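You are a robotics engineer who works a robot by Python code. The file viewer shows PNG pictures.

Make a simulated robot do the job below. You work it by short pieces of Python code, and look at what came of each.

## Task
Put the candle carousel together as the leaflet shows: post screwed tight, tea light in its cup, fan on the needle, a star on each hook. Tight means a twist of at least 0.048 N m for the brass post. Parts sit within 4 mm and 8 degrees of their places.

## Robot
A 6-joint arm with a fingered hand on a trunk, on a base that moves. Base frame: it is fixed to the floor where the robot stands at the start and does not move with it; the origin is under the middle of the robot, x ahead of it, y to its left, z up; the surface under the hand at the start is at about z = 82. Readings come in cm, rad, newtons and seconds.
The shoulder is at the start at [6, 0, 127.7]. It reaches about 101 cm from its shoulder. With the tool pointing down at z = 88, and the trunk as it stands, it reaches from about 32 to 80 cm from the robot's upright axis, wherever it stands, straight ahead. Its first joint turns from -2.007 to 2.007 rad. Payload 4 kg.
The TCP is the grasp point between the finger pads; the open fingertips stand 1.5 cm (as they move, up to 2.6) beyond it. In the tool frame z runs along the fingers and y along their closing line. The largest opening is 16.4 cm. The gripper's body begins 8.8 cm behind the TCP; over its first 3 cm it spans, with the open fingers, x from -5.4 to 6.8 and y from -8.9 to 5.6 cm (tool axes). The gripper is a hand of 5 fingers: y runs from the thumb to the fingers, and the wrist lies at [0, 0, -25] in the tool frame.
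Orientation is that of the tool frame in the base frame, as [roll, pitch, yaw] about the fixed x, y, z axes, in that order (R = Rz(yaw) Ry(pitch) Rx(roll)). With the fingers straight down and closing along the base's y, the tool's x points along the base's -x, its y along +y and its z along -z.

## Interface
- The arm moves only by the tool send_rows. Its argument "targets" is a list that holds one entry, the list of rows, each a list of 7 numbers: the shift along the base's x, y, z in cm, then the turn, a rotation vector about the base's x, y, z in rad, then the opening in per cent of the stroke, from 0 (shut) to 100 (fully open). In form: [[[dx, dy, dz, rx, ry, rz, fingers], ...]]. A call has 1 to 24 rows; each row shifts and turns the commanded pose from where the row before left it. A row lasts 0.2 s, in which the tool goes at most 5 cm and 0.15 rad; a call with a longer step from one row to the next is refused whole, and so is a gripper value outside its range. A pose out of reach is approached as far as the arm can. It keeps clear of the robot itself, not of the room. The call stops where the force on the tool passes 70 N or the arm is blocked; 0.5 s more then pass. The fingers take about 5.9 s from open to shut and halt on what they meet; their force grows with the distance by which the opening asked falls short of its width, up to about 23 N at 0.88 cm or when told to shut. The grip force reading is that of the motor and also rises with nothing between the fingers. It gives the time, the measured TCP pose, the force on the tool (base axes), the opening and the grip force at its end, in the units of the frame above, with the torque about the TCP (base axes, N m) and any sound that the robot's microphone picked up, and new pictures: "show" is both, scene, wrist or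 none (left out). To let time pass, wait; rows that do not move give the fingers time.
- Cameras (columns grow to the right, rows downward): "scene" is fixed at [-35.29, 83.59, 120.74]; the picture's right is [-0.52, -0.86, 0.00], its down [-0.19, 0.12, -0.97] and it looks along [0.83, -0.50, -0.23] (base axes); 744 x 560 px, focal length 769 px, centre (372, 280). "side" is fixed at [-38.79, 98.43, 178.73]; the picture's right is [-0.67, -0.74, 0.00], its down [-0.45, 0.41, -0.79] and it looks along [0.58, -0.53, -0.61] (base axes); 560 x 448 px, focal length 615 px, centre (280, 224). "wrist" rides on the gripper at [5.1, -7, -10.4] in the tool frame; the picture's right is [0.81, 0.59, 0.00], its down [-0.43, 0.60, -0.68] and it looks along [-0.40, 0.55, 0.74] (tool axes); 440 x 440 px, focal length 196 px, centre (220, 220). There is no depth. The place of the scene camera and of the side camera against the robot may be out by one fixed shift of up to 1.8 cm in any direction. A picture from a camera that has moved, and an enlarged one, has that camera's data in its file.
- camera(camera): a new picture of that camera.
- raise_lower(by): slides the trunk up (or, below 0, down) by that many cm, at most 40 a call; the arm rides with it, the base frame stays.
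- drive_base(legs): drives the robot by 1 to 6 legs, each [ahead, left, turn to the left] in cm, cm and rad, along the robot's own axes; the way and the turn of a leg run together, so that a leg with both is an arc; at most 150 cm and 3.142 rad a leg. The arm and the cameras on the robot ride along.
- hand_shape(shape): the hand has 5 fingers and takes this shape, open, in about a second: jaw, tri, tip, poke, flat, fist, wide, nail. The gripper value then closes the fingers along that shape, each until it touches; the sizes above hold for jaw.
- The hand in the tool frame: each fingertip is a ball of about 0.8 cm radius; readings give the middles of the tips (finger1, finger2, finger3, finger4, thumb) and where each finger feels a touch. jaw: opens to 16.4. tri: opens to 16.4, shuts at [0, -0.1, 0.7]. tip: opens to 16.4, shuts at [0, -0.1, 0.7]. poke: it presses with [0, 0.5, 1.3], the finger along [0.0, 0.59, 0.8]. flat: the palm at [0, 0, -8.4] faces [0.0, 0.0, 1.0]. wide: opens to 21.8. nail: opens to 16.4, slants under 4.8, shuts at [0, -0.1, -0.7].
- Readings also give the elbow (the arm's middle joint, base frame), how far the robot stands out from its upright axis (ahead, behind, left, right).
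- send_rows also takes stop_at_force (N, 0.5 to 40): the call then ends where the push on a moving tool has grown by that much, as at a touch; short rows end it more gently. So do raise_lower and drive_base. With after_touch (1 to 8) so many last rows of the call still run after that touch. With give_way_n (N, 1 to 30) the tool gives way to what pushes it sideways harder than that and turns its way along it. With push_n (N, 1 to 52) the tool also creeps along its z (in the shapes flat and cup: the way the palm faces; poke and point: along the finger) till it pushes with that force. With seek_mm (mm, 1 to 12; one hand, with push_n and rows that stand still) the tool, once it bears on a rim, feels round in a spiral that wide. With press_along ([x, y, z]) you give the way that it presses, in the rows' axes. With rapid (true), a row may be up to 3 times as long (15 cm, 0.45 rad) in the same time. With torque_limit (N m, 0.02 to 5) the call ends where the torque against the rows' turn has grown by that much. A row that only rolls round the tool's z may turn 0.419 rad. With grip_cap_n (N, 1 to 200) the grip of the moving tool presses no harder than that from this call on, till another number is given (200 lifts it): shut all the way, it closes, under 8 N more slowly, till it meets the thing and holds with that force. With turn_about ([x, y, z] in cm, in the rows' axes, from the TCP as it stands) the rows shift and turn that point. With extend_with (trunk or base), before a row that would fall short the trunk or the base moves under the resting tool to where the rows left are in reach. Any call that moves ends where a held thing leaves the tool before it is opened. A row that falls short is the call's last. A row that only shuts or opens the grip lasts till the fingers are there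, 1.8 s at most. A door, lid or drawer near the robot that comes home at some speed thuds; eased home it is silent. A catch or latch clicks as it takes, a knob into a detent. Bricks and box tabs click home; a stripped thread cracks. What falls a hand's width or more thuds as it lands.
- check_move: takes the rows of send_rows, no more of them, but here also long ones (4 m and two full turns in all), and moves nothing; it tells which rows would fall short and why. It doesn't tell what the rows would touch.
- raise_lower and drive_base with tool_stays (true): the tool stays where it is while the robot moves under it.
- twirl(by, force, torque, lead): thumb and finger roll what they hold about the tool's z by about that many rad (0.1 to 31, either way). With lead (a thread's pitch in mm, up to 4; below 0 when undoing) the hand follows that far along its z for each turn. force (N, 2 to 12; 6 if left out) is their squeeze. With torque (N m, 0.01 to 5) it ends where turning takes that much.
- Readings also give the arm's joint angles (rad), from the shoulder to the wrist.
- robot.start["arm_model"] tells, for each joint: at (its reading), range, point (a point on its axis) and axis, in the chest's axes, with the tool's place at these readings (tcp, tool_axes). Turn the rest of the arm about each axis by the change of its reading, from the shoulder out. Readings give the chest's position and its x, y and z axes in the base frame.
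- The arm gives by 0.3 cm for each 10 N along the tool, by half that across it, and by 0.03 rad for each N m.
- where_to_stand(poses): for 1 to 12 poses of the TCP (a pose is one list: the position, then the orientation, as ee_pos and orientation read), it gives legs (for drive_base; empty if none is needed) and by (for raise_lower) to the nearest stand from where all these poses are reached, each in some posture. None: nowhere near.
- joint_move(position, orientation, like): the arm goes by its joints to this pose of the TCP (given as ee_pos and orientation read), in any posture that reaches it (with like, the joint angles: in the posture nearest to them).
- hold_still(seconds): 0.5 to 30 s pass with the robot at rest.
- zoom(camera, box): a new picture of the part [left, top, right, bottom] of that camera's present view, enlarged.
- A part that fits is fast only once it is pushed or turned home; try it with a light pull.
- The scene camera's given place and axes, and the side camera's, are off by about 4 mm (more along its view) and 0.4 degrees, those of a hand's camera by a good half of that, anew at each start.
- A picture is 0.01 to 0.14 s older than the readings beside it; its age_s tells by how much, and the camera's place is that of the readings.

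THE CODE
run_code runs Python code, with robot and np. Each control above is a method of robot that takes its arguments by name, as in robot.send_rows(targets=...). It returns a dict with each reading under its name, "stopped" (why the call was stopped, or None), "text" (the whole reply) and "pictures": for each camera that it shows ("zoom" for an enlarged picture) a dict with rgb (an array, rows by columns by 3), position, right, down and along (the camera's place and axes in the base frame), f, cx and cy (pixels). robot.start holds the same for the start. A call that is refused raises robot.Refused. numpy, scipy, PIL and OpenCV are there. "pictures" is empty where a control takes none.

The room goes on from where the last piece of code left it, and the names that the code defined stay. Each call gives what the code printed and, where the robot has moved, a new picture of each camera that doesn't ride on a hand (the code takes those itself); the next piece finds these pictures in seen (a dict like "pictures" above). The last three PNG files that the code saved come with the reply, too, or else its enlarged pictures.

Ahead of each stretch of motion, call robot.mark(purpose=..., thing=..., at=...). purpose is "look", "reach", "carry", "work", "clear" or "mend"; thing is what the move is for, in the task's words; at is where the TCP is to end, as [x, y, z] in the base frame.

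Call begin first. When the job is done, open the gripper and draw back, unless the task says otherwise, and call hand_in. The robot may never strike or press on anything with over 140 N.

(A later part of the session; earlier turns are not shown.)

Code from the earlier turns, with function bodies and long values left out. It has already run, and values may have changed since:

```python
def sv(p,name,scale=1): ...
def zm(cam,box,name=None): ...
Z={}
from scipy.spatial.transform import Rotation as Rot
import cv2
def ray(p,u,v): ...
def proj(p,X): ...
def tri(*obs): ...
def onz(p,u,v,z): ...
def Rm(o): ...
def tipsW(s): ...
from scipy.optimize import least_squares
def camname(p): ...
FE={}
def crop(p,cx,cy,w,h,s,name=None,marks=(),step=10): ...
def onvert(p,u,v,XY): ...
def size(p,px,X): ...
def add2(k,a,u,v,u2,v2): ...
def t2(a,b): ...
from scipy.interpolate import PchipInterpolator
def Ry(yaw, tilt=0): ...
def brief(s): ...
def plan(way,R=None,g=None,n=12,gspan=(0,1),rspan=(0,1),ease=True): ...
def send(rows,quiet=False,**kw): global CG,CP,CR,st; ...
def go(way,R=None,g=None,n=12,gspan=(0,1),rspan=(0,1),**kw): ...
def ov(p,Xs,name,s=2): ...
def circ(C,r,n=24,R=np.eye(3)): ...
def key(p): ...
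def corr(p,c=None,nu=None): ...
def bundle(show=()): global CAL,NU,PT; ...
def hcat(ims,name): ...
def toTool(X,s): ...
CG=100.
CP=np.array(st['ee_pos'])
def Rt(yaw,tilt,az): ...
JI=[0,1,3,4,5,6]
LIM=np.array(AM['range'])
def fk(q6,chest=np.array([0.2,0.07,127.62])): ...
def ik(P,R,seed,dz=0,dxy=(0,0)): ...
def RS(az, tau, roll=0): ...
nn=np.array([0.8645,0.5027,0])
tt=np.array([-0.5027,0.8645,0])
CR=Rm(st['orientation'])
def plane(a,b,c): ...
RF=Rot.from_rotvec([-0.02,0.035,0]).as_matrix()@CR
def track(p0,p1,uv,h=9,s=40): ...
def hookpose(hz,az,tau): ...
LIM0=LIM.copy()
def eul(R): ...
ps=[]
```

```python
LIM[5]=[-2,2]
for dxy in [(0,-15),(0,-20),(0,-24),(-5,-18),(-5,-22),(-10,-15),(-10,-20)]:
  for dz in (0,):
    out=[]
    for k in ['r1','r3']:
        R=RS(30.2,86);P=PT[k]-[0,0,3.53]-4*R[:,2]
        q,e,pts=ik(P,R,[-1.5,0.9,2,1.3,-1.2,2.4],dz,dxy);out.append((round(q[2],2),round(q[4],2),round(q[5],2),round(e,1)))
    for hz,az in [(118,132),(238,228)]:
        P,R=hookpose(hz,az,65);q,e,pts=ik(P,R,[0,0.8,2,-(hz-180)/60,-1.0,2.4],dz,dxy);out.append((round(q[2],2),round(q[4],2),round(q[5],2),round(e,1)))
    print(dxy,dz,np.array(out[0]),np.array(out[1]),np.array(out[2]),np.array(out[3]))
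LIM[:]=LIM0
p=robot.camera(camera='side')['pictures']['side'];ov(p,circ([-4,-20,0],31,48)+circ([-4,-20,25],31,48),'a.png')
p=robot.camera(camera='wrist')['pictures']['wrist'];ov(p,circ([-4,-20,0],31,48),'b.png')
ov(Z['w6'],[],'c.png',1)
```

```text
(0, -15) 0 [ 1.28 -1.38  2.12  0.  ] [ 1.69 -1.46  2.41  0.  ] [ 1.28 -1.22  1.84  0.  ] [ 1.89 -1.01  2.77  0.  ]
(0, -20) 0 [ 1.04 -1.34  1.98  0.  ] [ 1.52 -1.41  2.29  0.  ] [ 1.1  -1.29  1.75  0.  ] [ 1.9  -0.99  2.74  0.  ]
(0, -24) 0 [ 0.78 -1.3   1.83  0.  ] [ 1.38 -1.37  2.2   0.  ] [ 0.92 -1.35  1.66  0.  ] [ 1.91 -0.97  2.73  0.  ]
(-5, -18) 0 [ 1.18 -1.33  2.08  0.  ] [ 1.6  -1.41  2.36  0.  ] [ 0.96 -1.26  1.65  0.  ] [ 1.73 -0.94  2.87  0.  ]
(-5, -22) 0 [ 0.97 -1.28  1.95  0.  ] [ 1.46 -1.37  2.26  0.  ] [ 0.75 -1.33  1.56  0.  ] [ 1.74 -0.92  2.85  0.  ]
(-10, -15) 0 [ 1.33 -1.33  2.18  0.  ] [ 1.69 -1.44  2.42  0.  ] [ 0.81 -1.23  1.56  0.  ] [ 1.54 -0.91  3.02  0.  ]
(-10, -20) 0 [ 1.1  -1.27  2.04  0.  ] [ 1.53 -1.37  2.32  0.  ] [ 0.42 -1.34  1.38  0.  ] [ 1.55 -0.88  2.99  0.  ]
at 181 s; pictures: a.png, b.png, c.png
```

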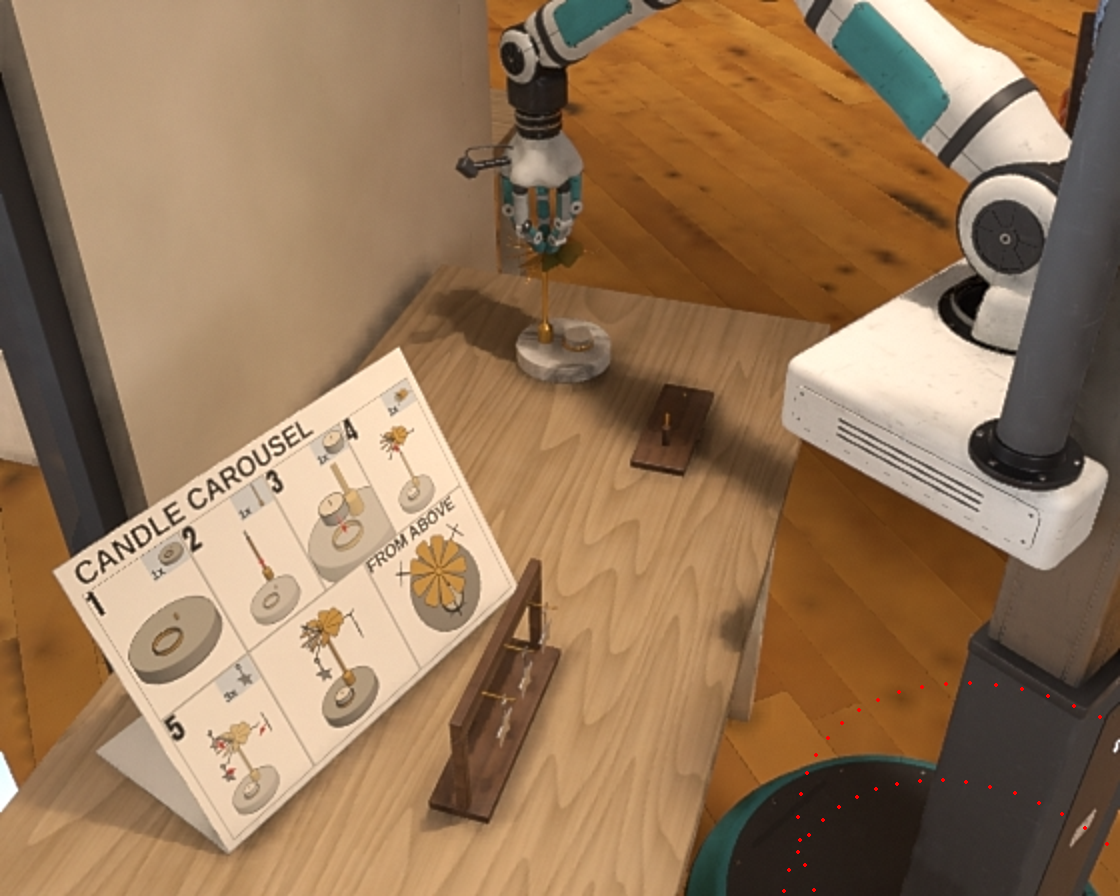

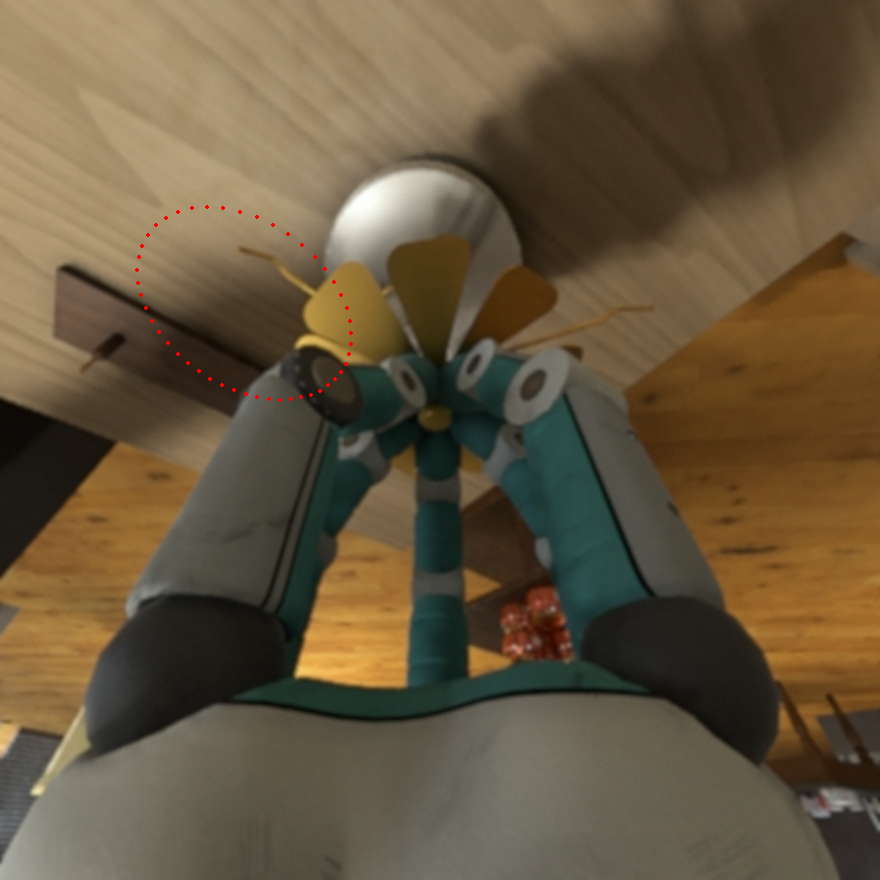

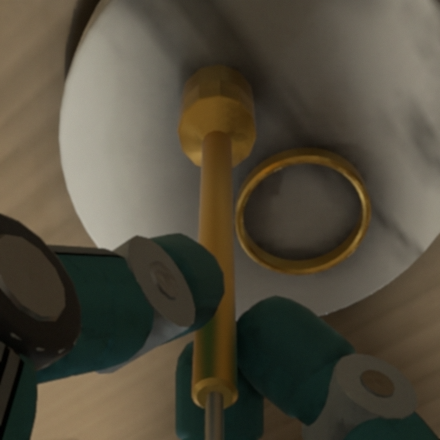

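```python
robot.mark(purpose='clear',thing='fan',at=[65,3,108])
send([[0,0,0.12,0,0,0,13]],quiet=True)
go([CP+[0,0,3],[69.5,2,106.5],[65,3,108]],Ry(-185),21,n=9,rspan=(0.35,1),gspan=(0.3,1),quiet=True)
robot.mark(purpose='reach',thing='star',at=[24.7,42.7,90.3])
st=robot.drive_base(legs=[[-4,-22,0]],tool_stays=True);print(st['text'])
Z['f6_sc']=zm('scene',[400,185,524,278],'a.png')
Z['f6_sd']=zm('side',[226,95,319,170]);sv(Z['f6_sd'],'b.png',2)
```

```text
time_s: 189.3
ee_pos: [65.13, 3.39, 107.91]
orientation: [3.141, 0.0, -0.088]
contact_force: [0.2, 0.0, 0.1]
wrist_torque: [0.04, 0.02, -0.06]
opening: 3.28
grip_force: 0.1
shape: jaw
fingertips: [[2.31, -0.79, 0.7], [1.55, 1.97, 0.74], [-1.46, 2.06, 0.68], [-2.42, -0.75, 0.66], [-0.01, -2.48, 0.7]]
joint angles: [-0.379, 0.873, 0.0, 1.154, -0.002, 1.114, 2.037]
elbow: [29.79, -10.92, 147.48]
trunk travel left (down, up): [-80.5, 18.5]
robot x, y, heading: [-3.69, -21.55, -0.002]
stands out: [77.1, 32.4, 34.3, 30.8]
chest position: [-3.73, -21.6, 127.67]
chest axes: [[1.0, 0.0001, -0.0023], [-0.0001, 1.0, -0.0017], [0.0023, 0.0017, 1.0]]
at 189 s; pictures: scene, side, a.png, b.png
```

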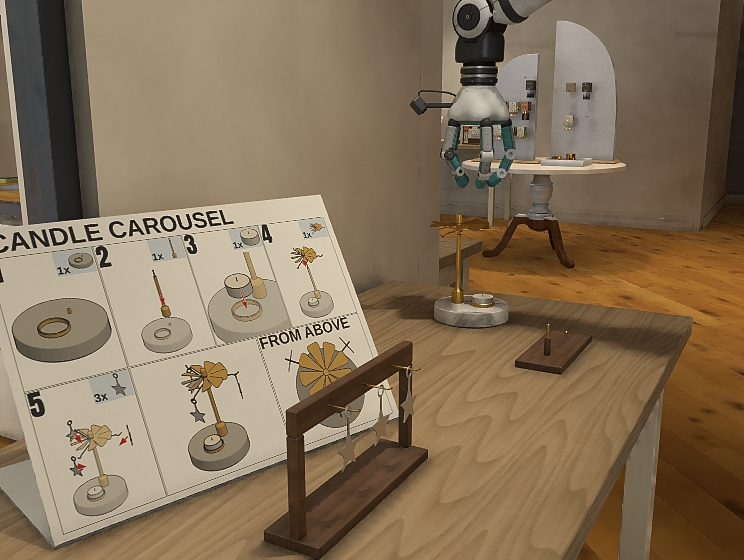

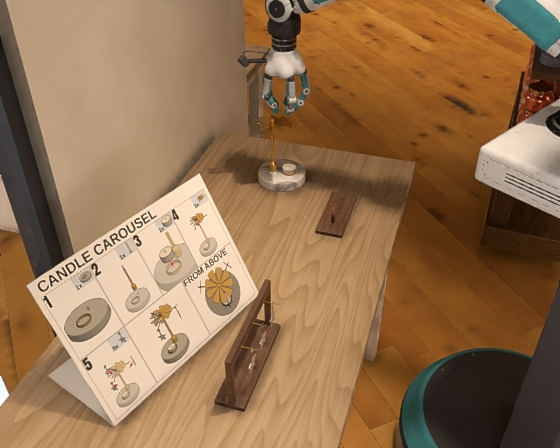

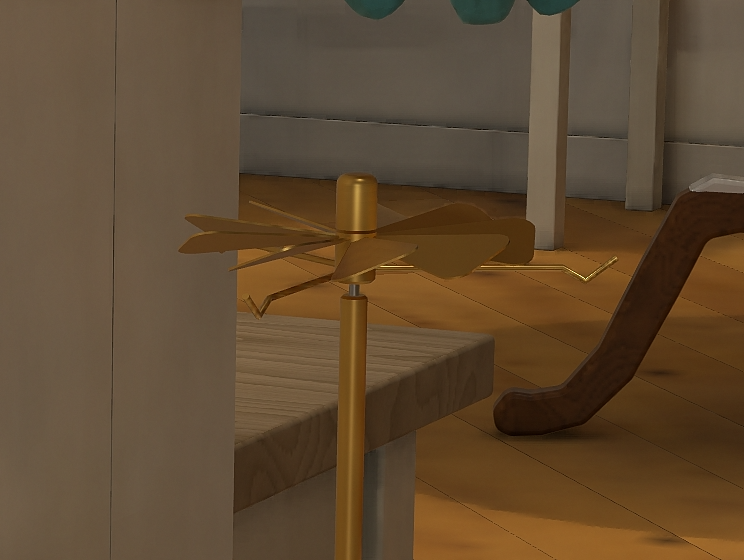

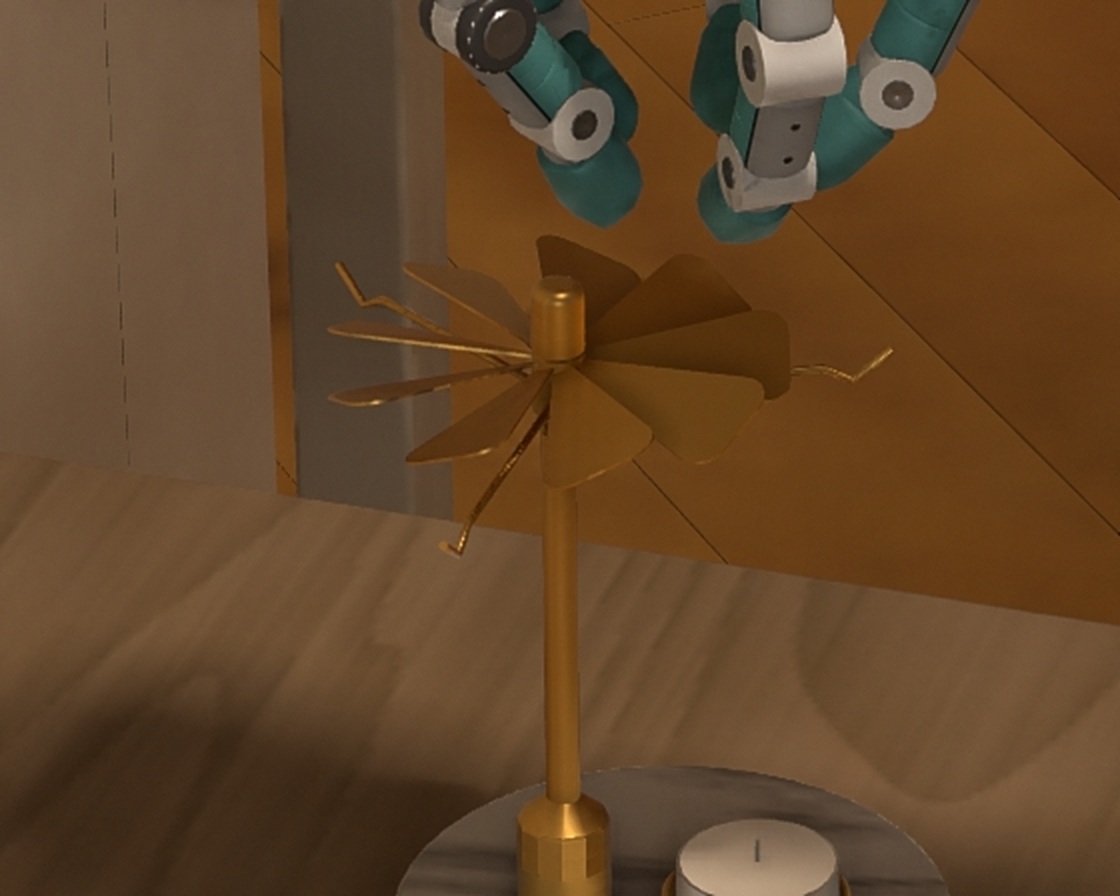

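```python
CP=np.array(st['ee_pos']);CR=Rm(st['orientation']);CH=np.array([-3.75,-21.58,127.6]);DXY=(CH[0]-0.2,CH[1]-0.07)
qn=np.array(st['joint angles'])[JI];print(fk(qn,CH)[0],CP)
a_,b_=np.meshgrid(np.linspace(0,1,25),np.linspace(0,1,16))
BR=np.array([40.1,34.5,82.1]);BL=np.array([30.9,76,82.1]);UP=np.array([12.7,3.0,26.3])
OB={'leaf':np.vstack([BR+a_.reshape(-1,1)*(BL-BR)+b_.reshape(-1,1)*UP,BR+a_.reshape(-1,1)*(BL-BR)+b_.reshape(-1,1)*np.array([18,4,0.5])])}
RC=PT['r2']+2.76*nn
OB['rack']=np.array([[*(RC+t*tt+n*nn)[:2],z] for t in np.linspace(-11,11,23) for n in(-0.8,0.8) for z in (93.2,95.3)]+[[*(RC+t*tt+n*nn)[:2],z] for t in (-11,-9.4,9.4,11) for n in(-0.8,0.8) for z in np.arange(83,94,1.)])
OB['fan']=np.array(circ([71.5,1.7,98.4],7.7)+circ([71.5,1.7,92.5],7)+[[71.5,1.7,z] for z in range(85,102)])
OB['stand']=np.array([[44.8,5.3,88.1],[44.8,5.3,86]])
def body(q):
    p,R,pts=fk(q,CH);z=R[:,2]
    S=[(p+0.0*z,3.2),(p-4*z,6),(p-9*z,5.7),(p-14*z,4),(p-19*z,5),(p-25*z,6.5),(p+R@[5.8,-8,-11.3],2.5)]
    S+=[(pts[4]+(pts[3]-pts[4])*s,6) for s in (0.25,0.5,0.75,1)]
    return S
def clear(q):
    S=body(q);d={k:round(min(np.linalg.norm(v-c,axis=1).min()-r for c,r in S),1) for k,v in OB.items()};d['table']=round(min(c[2]-r-82.2 for c,r in S),1);return {k:float(v) for k,v in d.items()}
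def simrows(rows,q0,every=2,P=None,R=None):
    P=CP.copy() if P is None else P.copy();R=CR.copy() if R is None else R.copy();q=q0
    for i,r in enumerate(rows):
        P=P+r[:3];R=Rot.from_rotvec(r[3:6]).as_matrix()@R;q,e,_=ik(P,R,q,0,DXY)
        if i%every==every-1 or i==len(rows)-1: print(i,P.round(1),q.round(2),round(e,2),clear(q))
    A=np.array(rows);print('max step',np.linalg.norm(A[:,:3],axis=1).max(),np.linalg.norm(A[:,3:6],axis=1).max());return q
def jplan(qs,Pend,Rend,n,g=None):
    qs=np.array(qs);d=np.r_[0,np.cumsum(np.linalg.norm(np.diff(qs,axis=0)*[2,2,1.2,0.7,1,0.5],axis=1))];f=PchipInterpolator(d/d[-1],qs)
    t=np.linspace(0,1,n+1);s=0.5*t+0.5*(3*t**2-2*t**3);F=[fk(q,CH) for q in f(s)]
    e0=CP-F[0][0];e1=Pend-F[-1][0];r0=Rot.from_matrix(CR@F[0][1].T).as_rotvec();r1=Rot.from_matrix(Rend@F[-1][1].T).as_rotvec()
    Ps=[F[i][0]+e0*(1-s[i])+e1*s[i] for i in range(n+1)];Rs=[Rot.from_rotvec(r0*(1-s[i])+r1*s[i]).as_matrix()@F[i][1] for i in range(n+1)]
    g=CG if g is None else g
    return [[*map(float,Ps[i+1]-Ps[i]),*map(float,Rot.from_matrix(Rs[i+1]@Rs[i].T).as_rotvec()),float(g)] for i in range(n)]
RK=RS(30.2,85)
SC3=PT['r3']-[0,0,3.53];Ppre=SC3-3.6*RK[:,2];print(SC3)
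qe,e,_=ik(Ppre,RK,[-1.5,0.9,2,1.3,-1.2,2.4],0,DXY);print(qe,e)
q2,e,_=ik([24,33,95.5],RS(33,70),qe,0,DXY);print(q2,e)
q1=np.array([-0.8,0.72,1.75,0,-0.15,2.45]);print(fk(q1,CH)[0])
rows=jplan([qn,q1,q2,qe],Ppre,RK,34);simrows(rows,qn)
print(robot.check_move(targets=[rows[:24]])['text'])
```

```text
[ 64.923   3.307 108.091] [ 65.13   3.39 107.91]
[25.481 42.913 90.182]
[-1.597  1.382  1.481  1.108 -1.353  2.264] 4.493614209143356e-10
[-1.519  1.003  1.984  0.997 -1.133  2.375] 5.3063318752803445e-11
[ 52.797  30.504 105.435]
1 [ 65.3   5.8 107.3] [-0.41  0.85  1.21 -0.    0.98  2.1 ] 0.0 {'leaf': 28.2, 'rack': 45.0, 'fan': 5.7, 'stand': 24.7, 'table': 21.9}
3 [ 65.    9.  106.6] [-0.45  0.82  1.3  -0.    0.81  2.17] 0.0 {'leaf': 25.2, 'rack': 42.4, 'fan': 5.2, 'stand': 23.9, 'table': 21.2}
5 [ 64.1  12.8 105.8] [-0.51  0.79  1.41 -0.    0.62  2.25] 0.0 {'leaf': 21.3, 'rack': 38.9, 'fan': 6.1, 'stand': 23.0, 'table': 20.4}
7 [ 62.3  17.2 105.2] [-0.57  0.76  1.51  0.    0.41  2.33] 0.0 {'leaf': 16.7, 'rack': 34.6, 'fan': 8.7, 'stand': 22.3, 'table': 19.8}
9 [ 59.5  22.  104.8] [-0.65  0.74  1.61  0.    0.2   2.39] 0.0 {'leaf': 11.6, 'rack': 29.5, 'fan': 12.5, 'stand': 22.3, 'table': 19.4}
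11 [ 55.8  27.1 104.9] [-0.74  0.73  1.7  -0.04 -0.02  2.49] 0.0 {'leaf': 6.2, 'rack': 24.0, 'fan': 17.8, 'stand': 23.5, 'table': 19.5}
13 [ 51.1  32.5 105.6] [-0.84  0.73  1.77  0.01 -0.22  2.45] 0.0 {'leaf': 1.4, 'rack': 18.2, 'fan': 24.3, 'stand': 26.3, 'table': 19.9}
15 [ 44.4  37.6 105.4] [-0.97  0.75  1.83  0.12 -0.42  2.45] 0.0 {'leaf': 2.8, 'rack': 11.5, 'fan': 31.6, 'stand': 29.1, 'table': 19.4}
17 [ 37.3  40.4 104. ] [-1.12  0.78  1.88  0.33 -0.62  2.44] 0.0 {'leaf': 7.8, 'rack': 5.7, 'fan': 38.0, 'stand': 31.6, 'table': 17.7}
19 [ 31.4  40.2 101.6] [-1.27  0.84  1.93  0.57 -0.8   2.42] 0.0 {'leaf': 12.0, 'rack': 2.3, 'fan': 42.2, 'stand': 32.9, 'table': 15.1}
21 [27.1 37.6 98.8] [-1.4   0.9   1.96  0.79 -0.95  2.4 ] 0.0 {'leaf': 15.0, 'rack': 1.6, 'fan': 44.3, 'stand': 32.3, 'table': 12.2}
23 [24.7 34.5 96.5] [-1.49  0.97  1.98  0.95 -1.08  2.39] 0.0 {'leaf': 16.7, 'rack': 4.1, 'fan': 44.8, 'stand': 30.9, 'table': 9.8}
25 [23.8 32.5 94.8] [-1.53  1.03  1.97  1.02 -1.17  2.37] 0.0 {'leaf': 17.1, 'rack': 6.0, 'fan': 44.9, 'stand': 29.9, 'table': 7.9}
27 [23.2 33.9 93.6] [-1.56  1.12  1.88  1.06 -1.24  2.34] 0.0 {'leaf': 16.8, 'rack': 5.5, 'fan': 46.2, 'stand': 31.0, 'table': 6.4}
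29 [22.7 36.6 92.5] [-1.58  1.22  1.74  1.09 -1.29  2.31] 0.0 {'leaf': 16.2, 'rack': 4.4, 'fan': 48.2, 'stand': 33.1, 'table': 5.0}
31 [22.4 39.2 91.4] [-1.59  1.31  1.6   1.1  -1.33  2.29] 0.0 {'leaf': 15.5, 'rack': 3.5, 'fan': 50.1, 'stand': 35.2, 'table': 3.7}
33 [22.4 41.1 90.5] [-1.6   1.38  1.48  1.11 -1.35  2.26] 0.0 {'leaf': 14.7, 'rack': 3.0, 'fan': 51.4, 'stand': 36.7, 'table': 2.6}
max step 4.223689703198302 0.08189133217061857
every row is in reach
fingertips at the last pose, as now bent (base frame): [[26.6, 34.0, 98.1], [26.3, 32.7, 95.5], [24.3, 34.4, 94.0], [23.6, 36.6, 95.7], [25.0, 36.4, 98.2]]
at 189 s; pictures: scene, side
```

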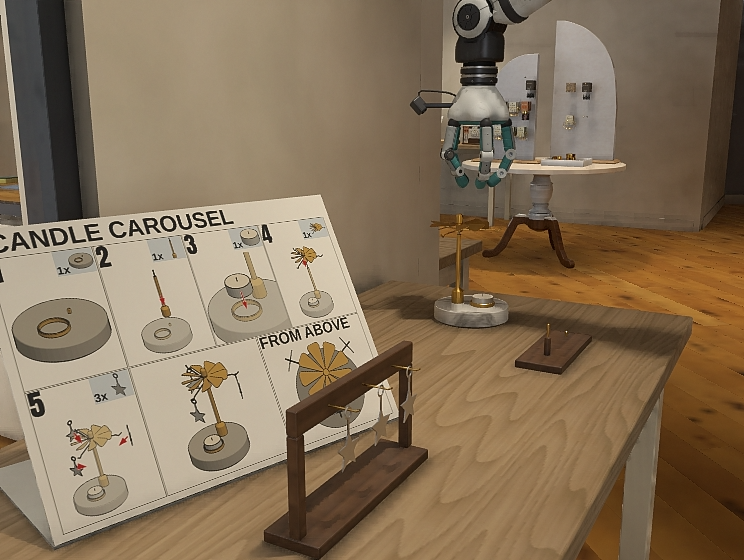

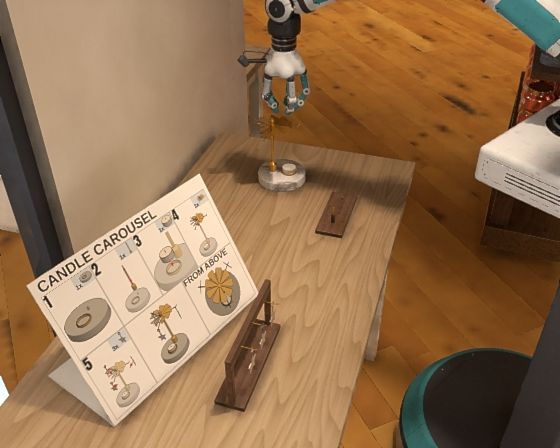

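```python
q1=np.array([-0.66,0.62,2.02,0,-0.05,2.4]);print(fk(q1,CH)[0])
q2,e,_=ik([26,31,95],RS(33,66),qe,0,DXY);print(q2,e)
rows=jplan([qn,q1,q2,qe],Ppre,RK,24);simrows(rows,qn)
print(robot.check_move(targets=[rows])['text'])
```

```text
[49.254 14.911 99.3  ]
[-1.454  0.961  2.045  0.932 -1.067  2.394] 3.4026963561638646e-14
1 [ 63.2   4.2 105.6] [-0.4   0.81  1.33 -0.    0.93  2.12] 0.0 {'leaf': 29.0, 'rack': 44.4, 'fan': 4.1, 'stand': 22.2, 'table': 20.2}
3 [ 59.3   5.4 102.4] [-0.44  0.74  1.56 -0.    0.68  2.22] 0.0 {'leaf': 26.9, 'rack': 40.1, 'fan': 3.2, 'stand': 17.0, 'table': 17.0}
5 [54.1  7.4 99.3] [-0.51  0.67  1.81  0.    0.4   2.32] 0.0 {'leaf': 23.8, 'rack': 34.9, 'fan': 6.3, 'stand': 11.3, 'table': 13.9}
7 [50.  11.3 98.2] [-0.6   0.63  1.98  0.01  0.1   2.38] 0.0 {'leaf': 20.2, 'rack': 29.4, 'fan': 11.2, 'stand': 9.1, 'table': 12.8}
9 [ 48.6  19.5 100.6] [-0.73  0.63  2.02  0.03 -0.19  2.4 ] 0.0 {'leaf': 13.2, 'rack': 22.7, 'fan': 16.5, 'stand': 14.1, 'table': 15.1}
11 [ 42.9  28.9 101.7] [-0.93  0.68  2.03  0.24 -0.47  2.4 ] 0.0 {'leaf': 6.4, 'rack': 12.9, 'fan': 26.5, 'stand': 21.1, 'table': 16.0}
13 [ 34.9  33.7 100.1] [-1.17  0.78  2.04  0.55 -0.73  2.4 ] 0.0 {'leaf': 9.5, 'rack': 5.1, 'fan': 35.6, 'stand': 26.1, 'table': 14.0}
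15 [28.4 33.  97. ] [-1.37  0.89  2.04  0.82 -0.95  2.4 ] 0.0 {'leaf': 14.0, 'rack': 3.7, 'fan': 40.7, 'stand': 27.7, 'table': 10.6}
17 [25.5 30.6 94.2] [-1.48  1.    2.03  0.96 -1.11  2.39] 0.0 {'leaf': 15.8, 'rack': 6.8, 'fan': 42.5, 'stand': 27.3, 'table': 7.5}
19 [24.  33.7 92.8] [-1.54  1.13  1.87  1.04 -1.23  2.35] 0.0 {'leaf': 15.8, 'rack': 5.0, 'fan': 45.5, 'stand': 30.2, 'table': 5.7}
21 [22.9 38.2 91.7] [-1.58  1.27  1.66  1.09 -1.31  2.3 ] 0.0 {'leaf': 15.4, 'rack': 3.4, 'fan': 49.1, 'stand': 34.2, 'table': 4.1}
23 [22.4 41.1 90.5] [-1.6   1.38  1.48  1.11 -1.35  2.26] 0.0 {'leaf': 14.7, 'rack': 3.0, 'fan': 51.4, 'stand': 36.7, 'table': 2.6}
max step 5.581944164658462 0.1378791111281184
every row is in reach
fingertips at the last pose, as now bent (base frame): [[23.8, 40.3, 92.4], [24.1, 39.3, 89.7], [22.7, 41.3, 87.9], [21.6, 43.4, 89.7], [22.3, 42.8, 92.5]]
at 189 s; pictures: scene, side
```

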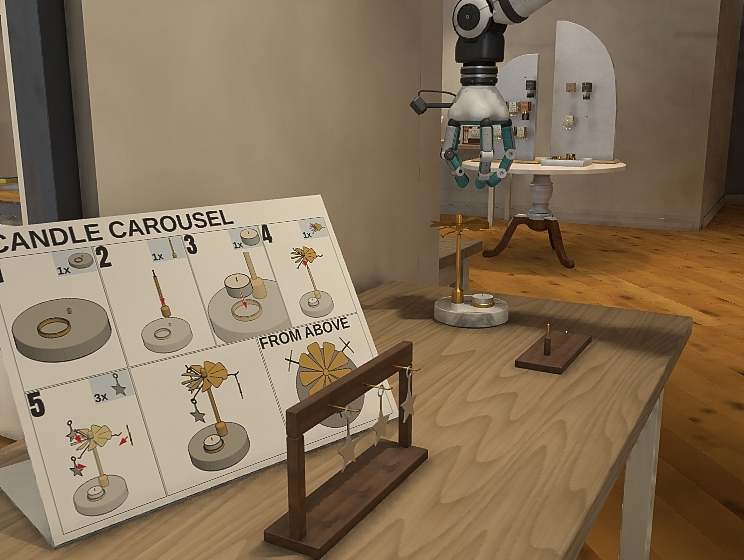

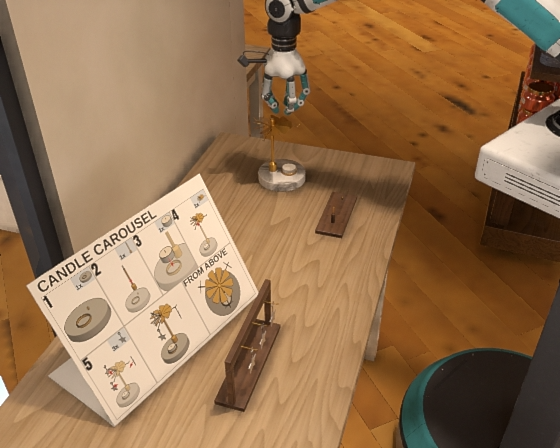

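```python
def wplan(way,q0,qe,Rend,n,wf):
    base=plan(way,None,None,n);Ps=CP+np.vstack([[0,0,0],np.cumsum(np.array(base)[:,:3],0)]);t=np.linspace(0,1,n+1);q=q0.copy();Rs=[]
    for i in range(n+1):
        w=q0[3:]+(qe[3:]-q0[3:])*wf(t[i])
        o=least_squares(lambda a:fk(np.r_[a,w],CH)[0]-Ps[i],q[:3]);q=np.r_[o.x,w];Rs.append(fk(q,CH)[1])
    r0=Rot.from_matrix(CR@Rs[0].T).as_rotvec();r1=Rot.from_matrix(Rend@Rs[-1].T).as_rotvec()
    Rs=[Rot.from_rotvec(r0*(1-t[i])+r1*t[i]).as_matrix()@Rs[i] for i in range(n+1)]
    return [[*base[i][:3],*map(float,Rot.from_matrix(Rs[i+1]@Rs[i].T).as_rotvec()),float(CG)] for i in range(n)]
sm=lambda x:(lambda y:0.5*y+0.5*(3*y*y-2*y**3))(np.clip(x,0,1))
rows=wplan([[47,14,102],[28,29.5,94],Ppre],qn,qe,RK,24,lambda t:np.array([sm((t-0.46)/0.54),sm(t),sm(t)]));simrows(rows,qn)
print(robot.check_move(targets=[rows])['text'])
```

```text
1 [ 62.4   4.8 107.1] [-0.41  0.8   1.31 -0.    0.99  2.05] 0.0 {'leaf': 28.3, 'rack': 43.9, 'fan': 5.7, 'stand': 22.7, 'table': 21.7}
3 [ 58.8   6.7 106. ] [-0.46  0.71  1.5  -0.    0.82  2.06] 0.0 {'leaf': 25.2, 'rack': 39.9, 'fan': 6.5, 'stand': 19.6, 'table': 20.6}
5 [ 54.5   9.2 104.6] [-0.53  0.62  1.7  -0.    0.62  2.08] 0.0 {'leaf': 21.4, 'rack': 35.2, 'fan': 9.2, 'stand': 16.4, 'table': 19.2}
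7 [ 49.8  12.1 103. ] [-0.62  0.56  1.89  0.    0.39  2.1 ] 0.0 {'leaf': 18.3, 'rack': 29.9, 'fan': 13.0, 'stand': 13.9, 'table': 17.6}
9 [ 44.8  15.5 101.2] [-0.72  0.54  2.04  0.    0.14  2.12] 0.0 {'leaf': 17.2, 'rack': 24.2, 'fan': 17.9, 'stand': 13.1, 'table': 15.8}
11 [39.2 19.3 99. ] [-0.84  0.56  2.16  0.04 -0.12  2.16] 0.0 {'leaf': 15.3, 'rack': 18.3, 'fan': 23.9, 'stand': 14.2, 'table': 13.6}
13 [33.9 23.4 96.8] [-0.99  0.63  2.21  0.2  -0.37  2.18] 0.0 {'leaf': 13.8, 'rack': 12.8, 'fan': 30.3, 'stand': 17.6, 'table': 11.4}
15 [29.5 27.6 94.8] [-1.16  0.75  2.19  0.39 -0.62  2.2 ] 0.0 {'leaf': 13.6, 'rack': 8.5, 'fan': 36.2, 'stand': 22.1, 'table': 9.3}
17 [26.6 31.6 93.2] [-1.32  0.9   2.1   0.6  -0.85  2.22] 0.0 {'leaf': 14.1, 'rack': 5.4, 'fan': 41.0, 'stand': 26.4, 'table': 7.3}
19 [24.5 35.3 92. ] [-1.46  1.06  1.93  0.81 -1.06  2.24] 0.0 {'leaf': 14.7, 'rack': 3.5, 'fan': 45.3, 'stand': 30.4, 'table': 5.4}
21 [23.2 38.6 91.1] [-1.55  1.23  1.71  0.99 -1.23  2.25] 0.0 {'leaf': 14.9, 'rack': 3.0, 'fan': 48.8, 'stand': 34.0, 'table': 3.8}
23 [22.4 41.1 90.5] [-1.6   1.38  1.48  1.11 -1.35  2.26] 0.0 {'leaf': 14.7, 'rack': 3.0, 'fan': 51.4, 'stand': 36.7, 'table': 2.6}
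max step 3.5989708571322954 0.11040976080977832
every row is in reach
fingertips at the last pose, as now bent (base frame): [[23.7, 40.3, 92.4], [24.0, 39.3, 89.7], [22.7, 41.3, 87.9], [21.6, 43.4, 89.7], [22.3, 42.7, 92.5]]
at 189 s; pictures: scene, side
```

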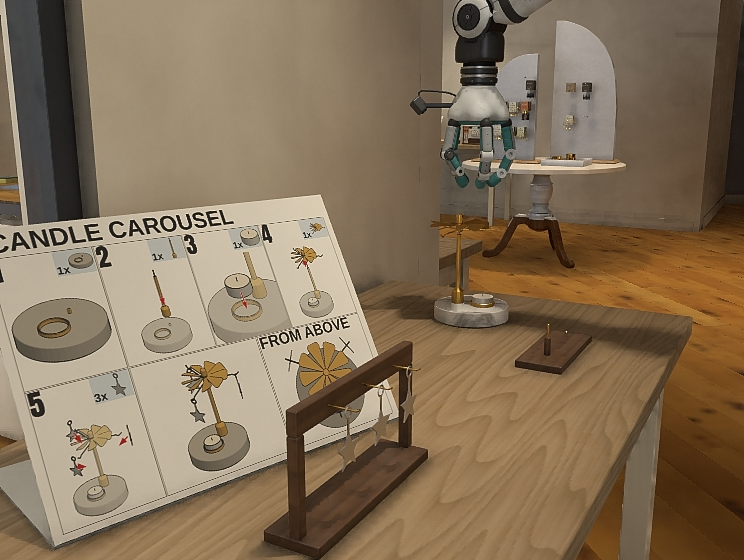

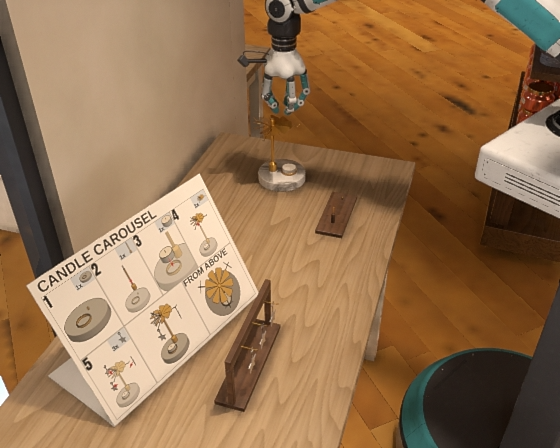

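```python
robot.mark(purpose='reach',thing='star',at=(SC3-0.6*RK[:,2]).tolist())
send(rows)
Z['g1_sc']=zm('scene',[340,345,510,473],'a.png')
Z['g1_sd']=zm('side',[235,280,335,360]);sv(Z['g1_sd'],'b.png',2)
Z['wg1']=zm('wrist',[140,100,300,260]);ov(Z['wg1'],[PT[k] for k in ['r3','s3L','s3R','s3BL','s3BR','p3tip','p3root']],'c.png')
```

```text
{'stopped': None, 'time_s': 195.3, 'ee_pos': [22.36, 41.15, 90.52], 'orientation': [-1.678, -0.63, -0.985], 'contact_force': [0.7, -0.8, -1.1], 'wrist_torque': [-0.01, 0.01, -0.01], 'opening': 3.28, 'grip_force': 0.0, 'fingertips': [[2.36, -0.79, 0.74], [1.55, 1.97, 0.74], [-1.46, 2.06, 0.68], [-2.42, -0.75, 0.66], [-0.01, -2.48, 0.7]], 'joint angles': [-1.597, 1.379, 0.0, 1.487, 1.11, -1.36, 2.264]}
  > joints allow a turn about the tool's z of: [0.698, -5.236]
cmd [22.381 41.109 90.496] err [-0.021  0.041  0.024] [-0.003 -0.003 -0.004]
at 195 s; pictures: scene, side, a.png, b.png, c.png
```

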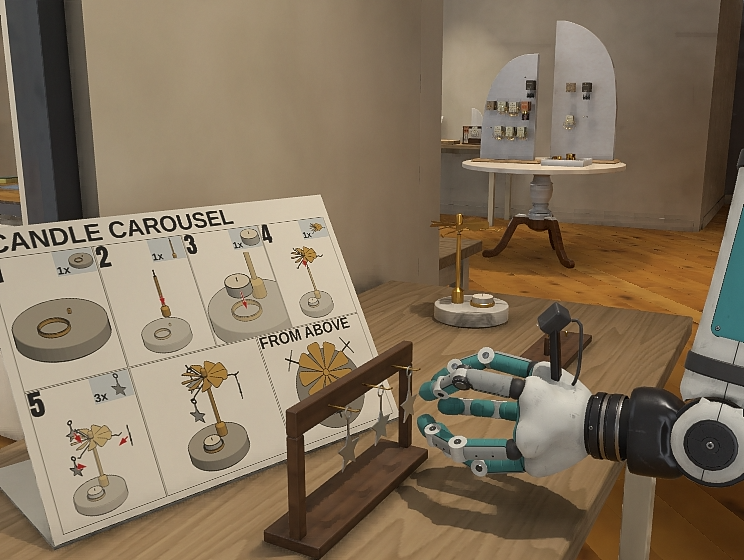

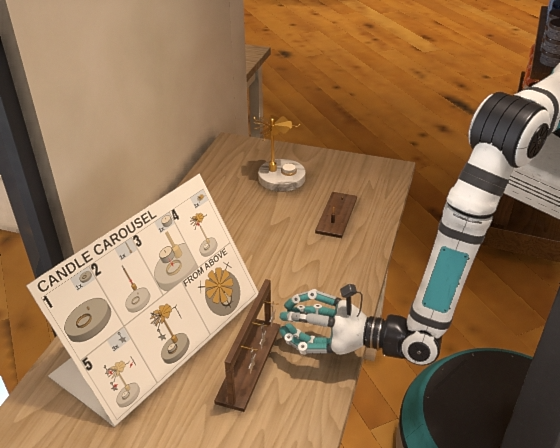

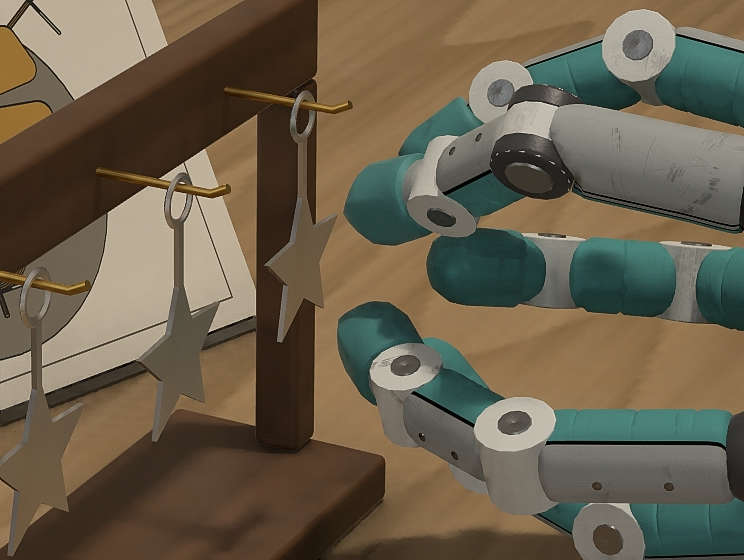

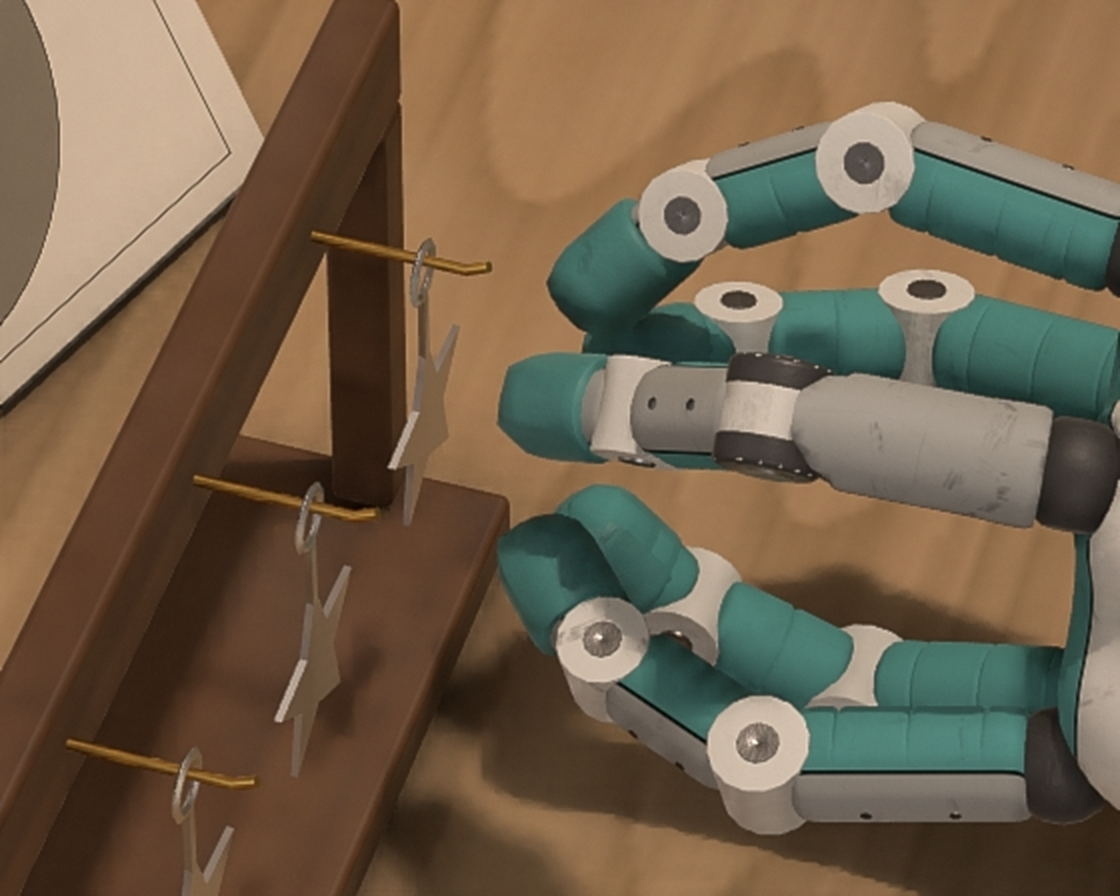

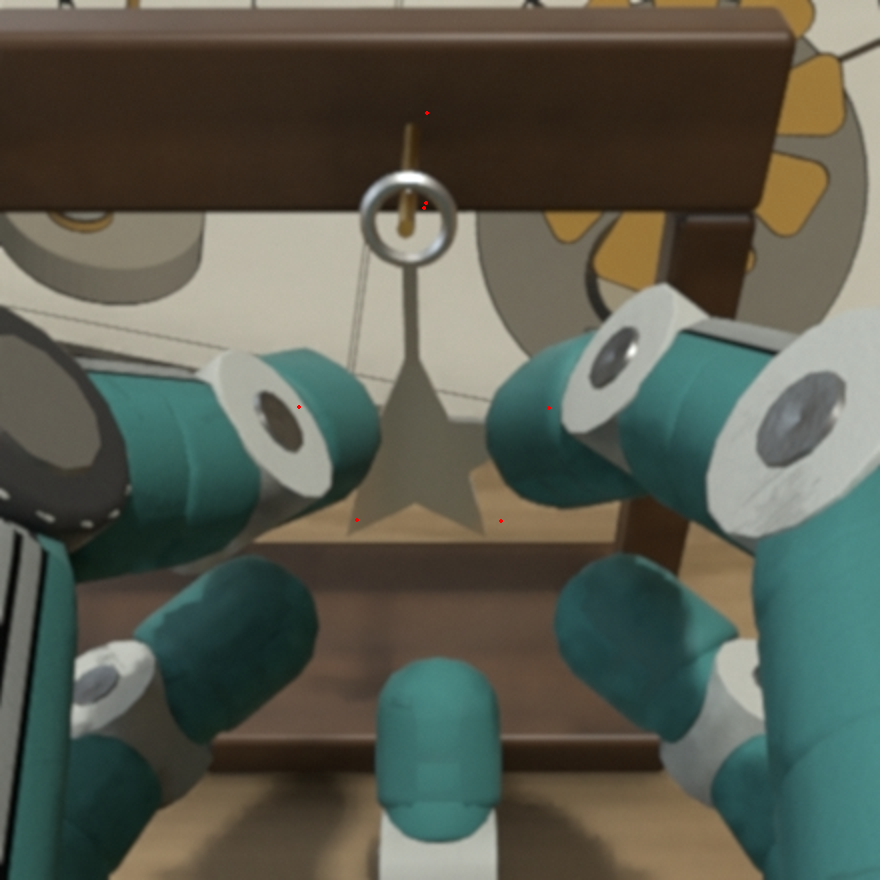

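```python
Z['wg1b']=zm('wrist',[30,80,190,240]);ov(Z['wg1b'],[PT[k] for k in ['r2','r1','s2L','s2R','s2BL','s2BR','p2tip','p2root','p1tip','p1root','s1L','s1R']],'a.png')
ov(Z['g1_sc'],list(tipsW(st)),'b.png');ov(Z['g1_sd'],list(tipsW(st)),'c.png')
```

```text
at 195 s; pictures: a.png, b.png, c.png
```

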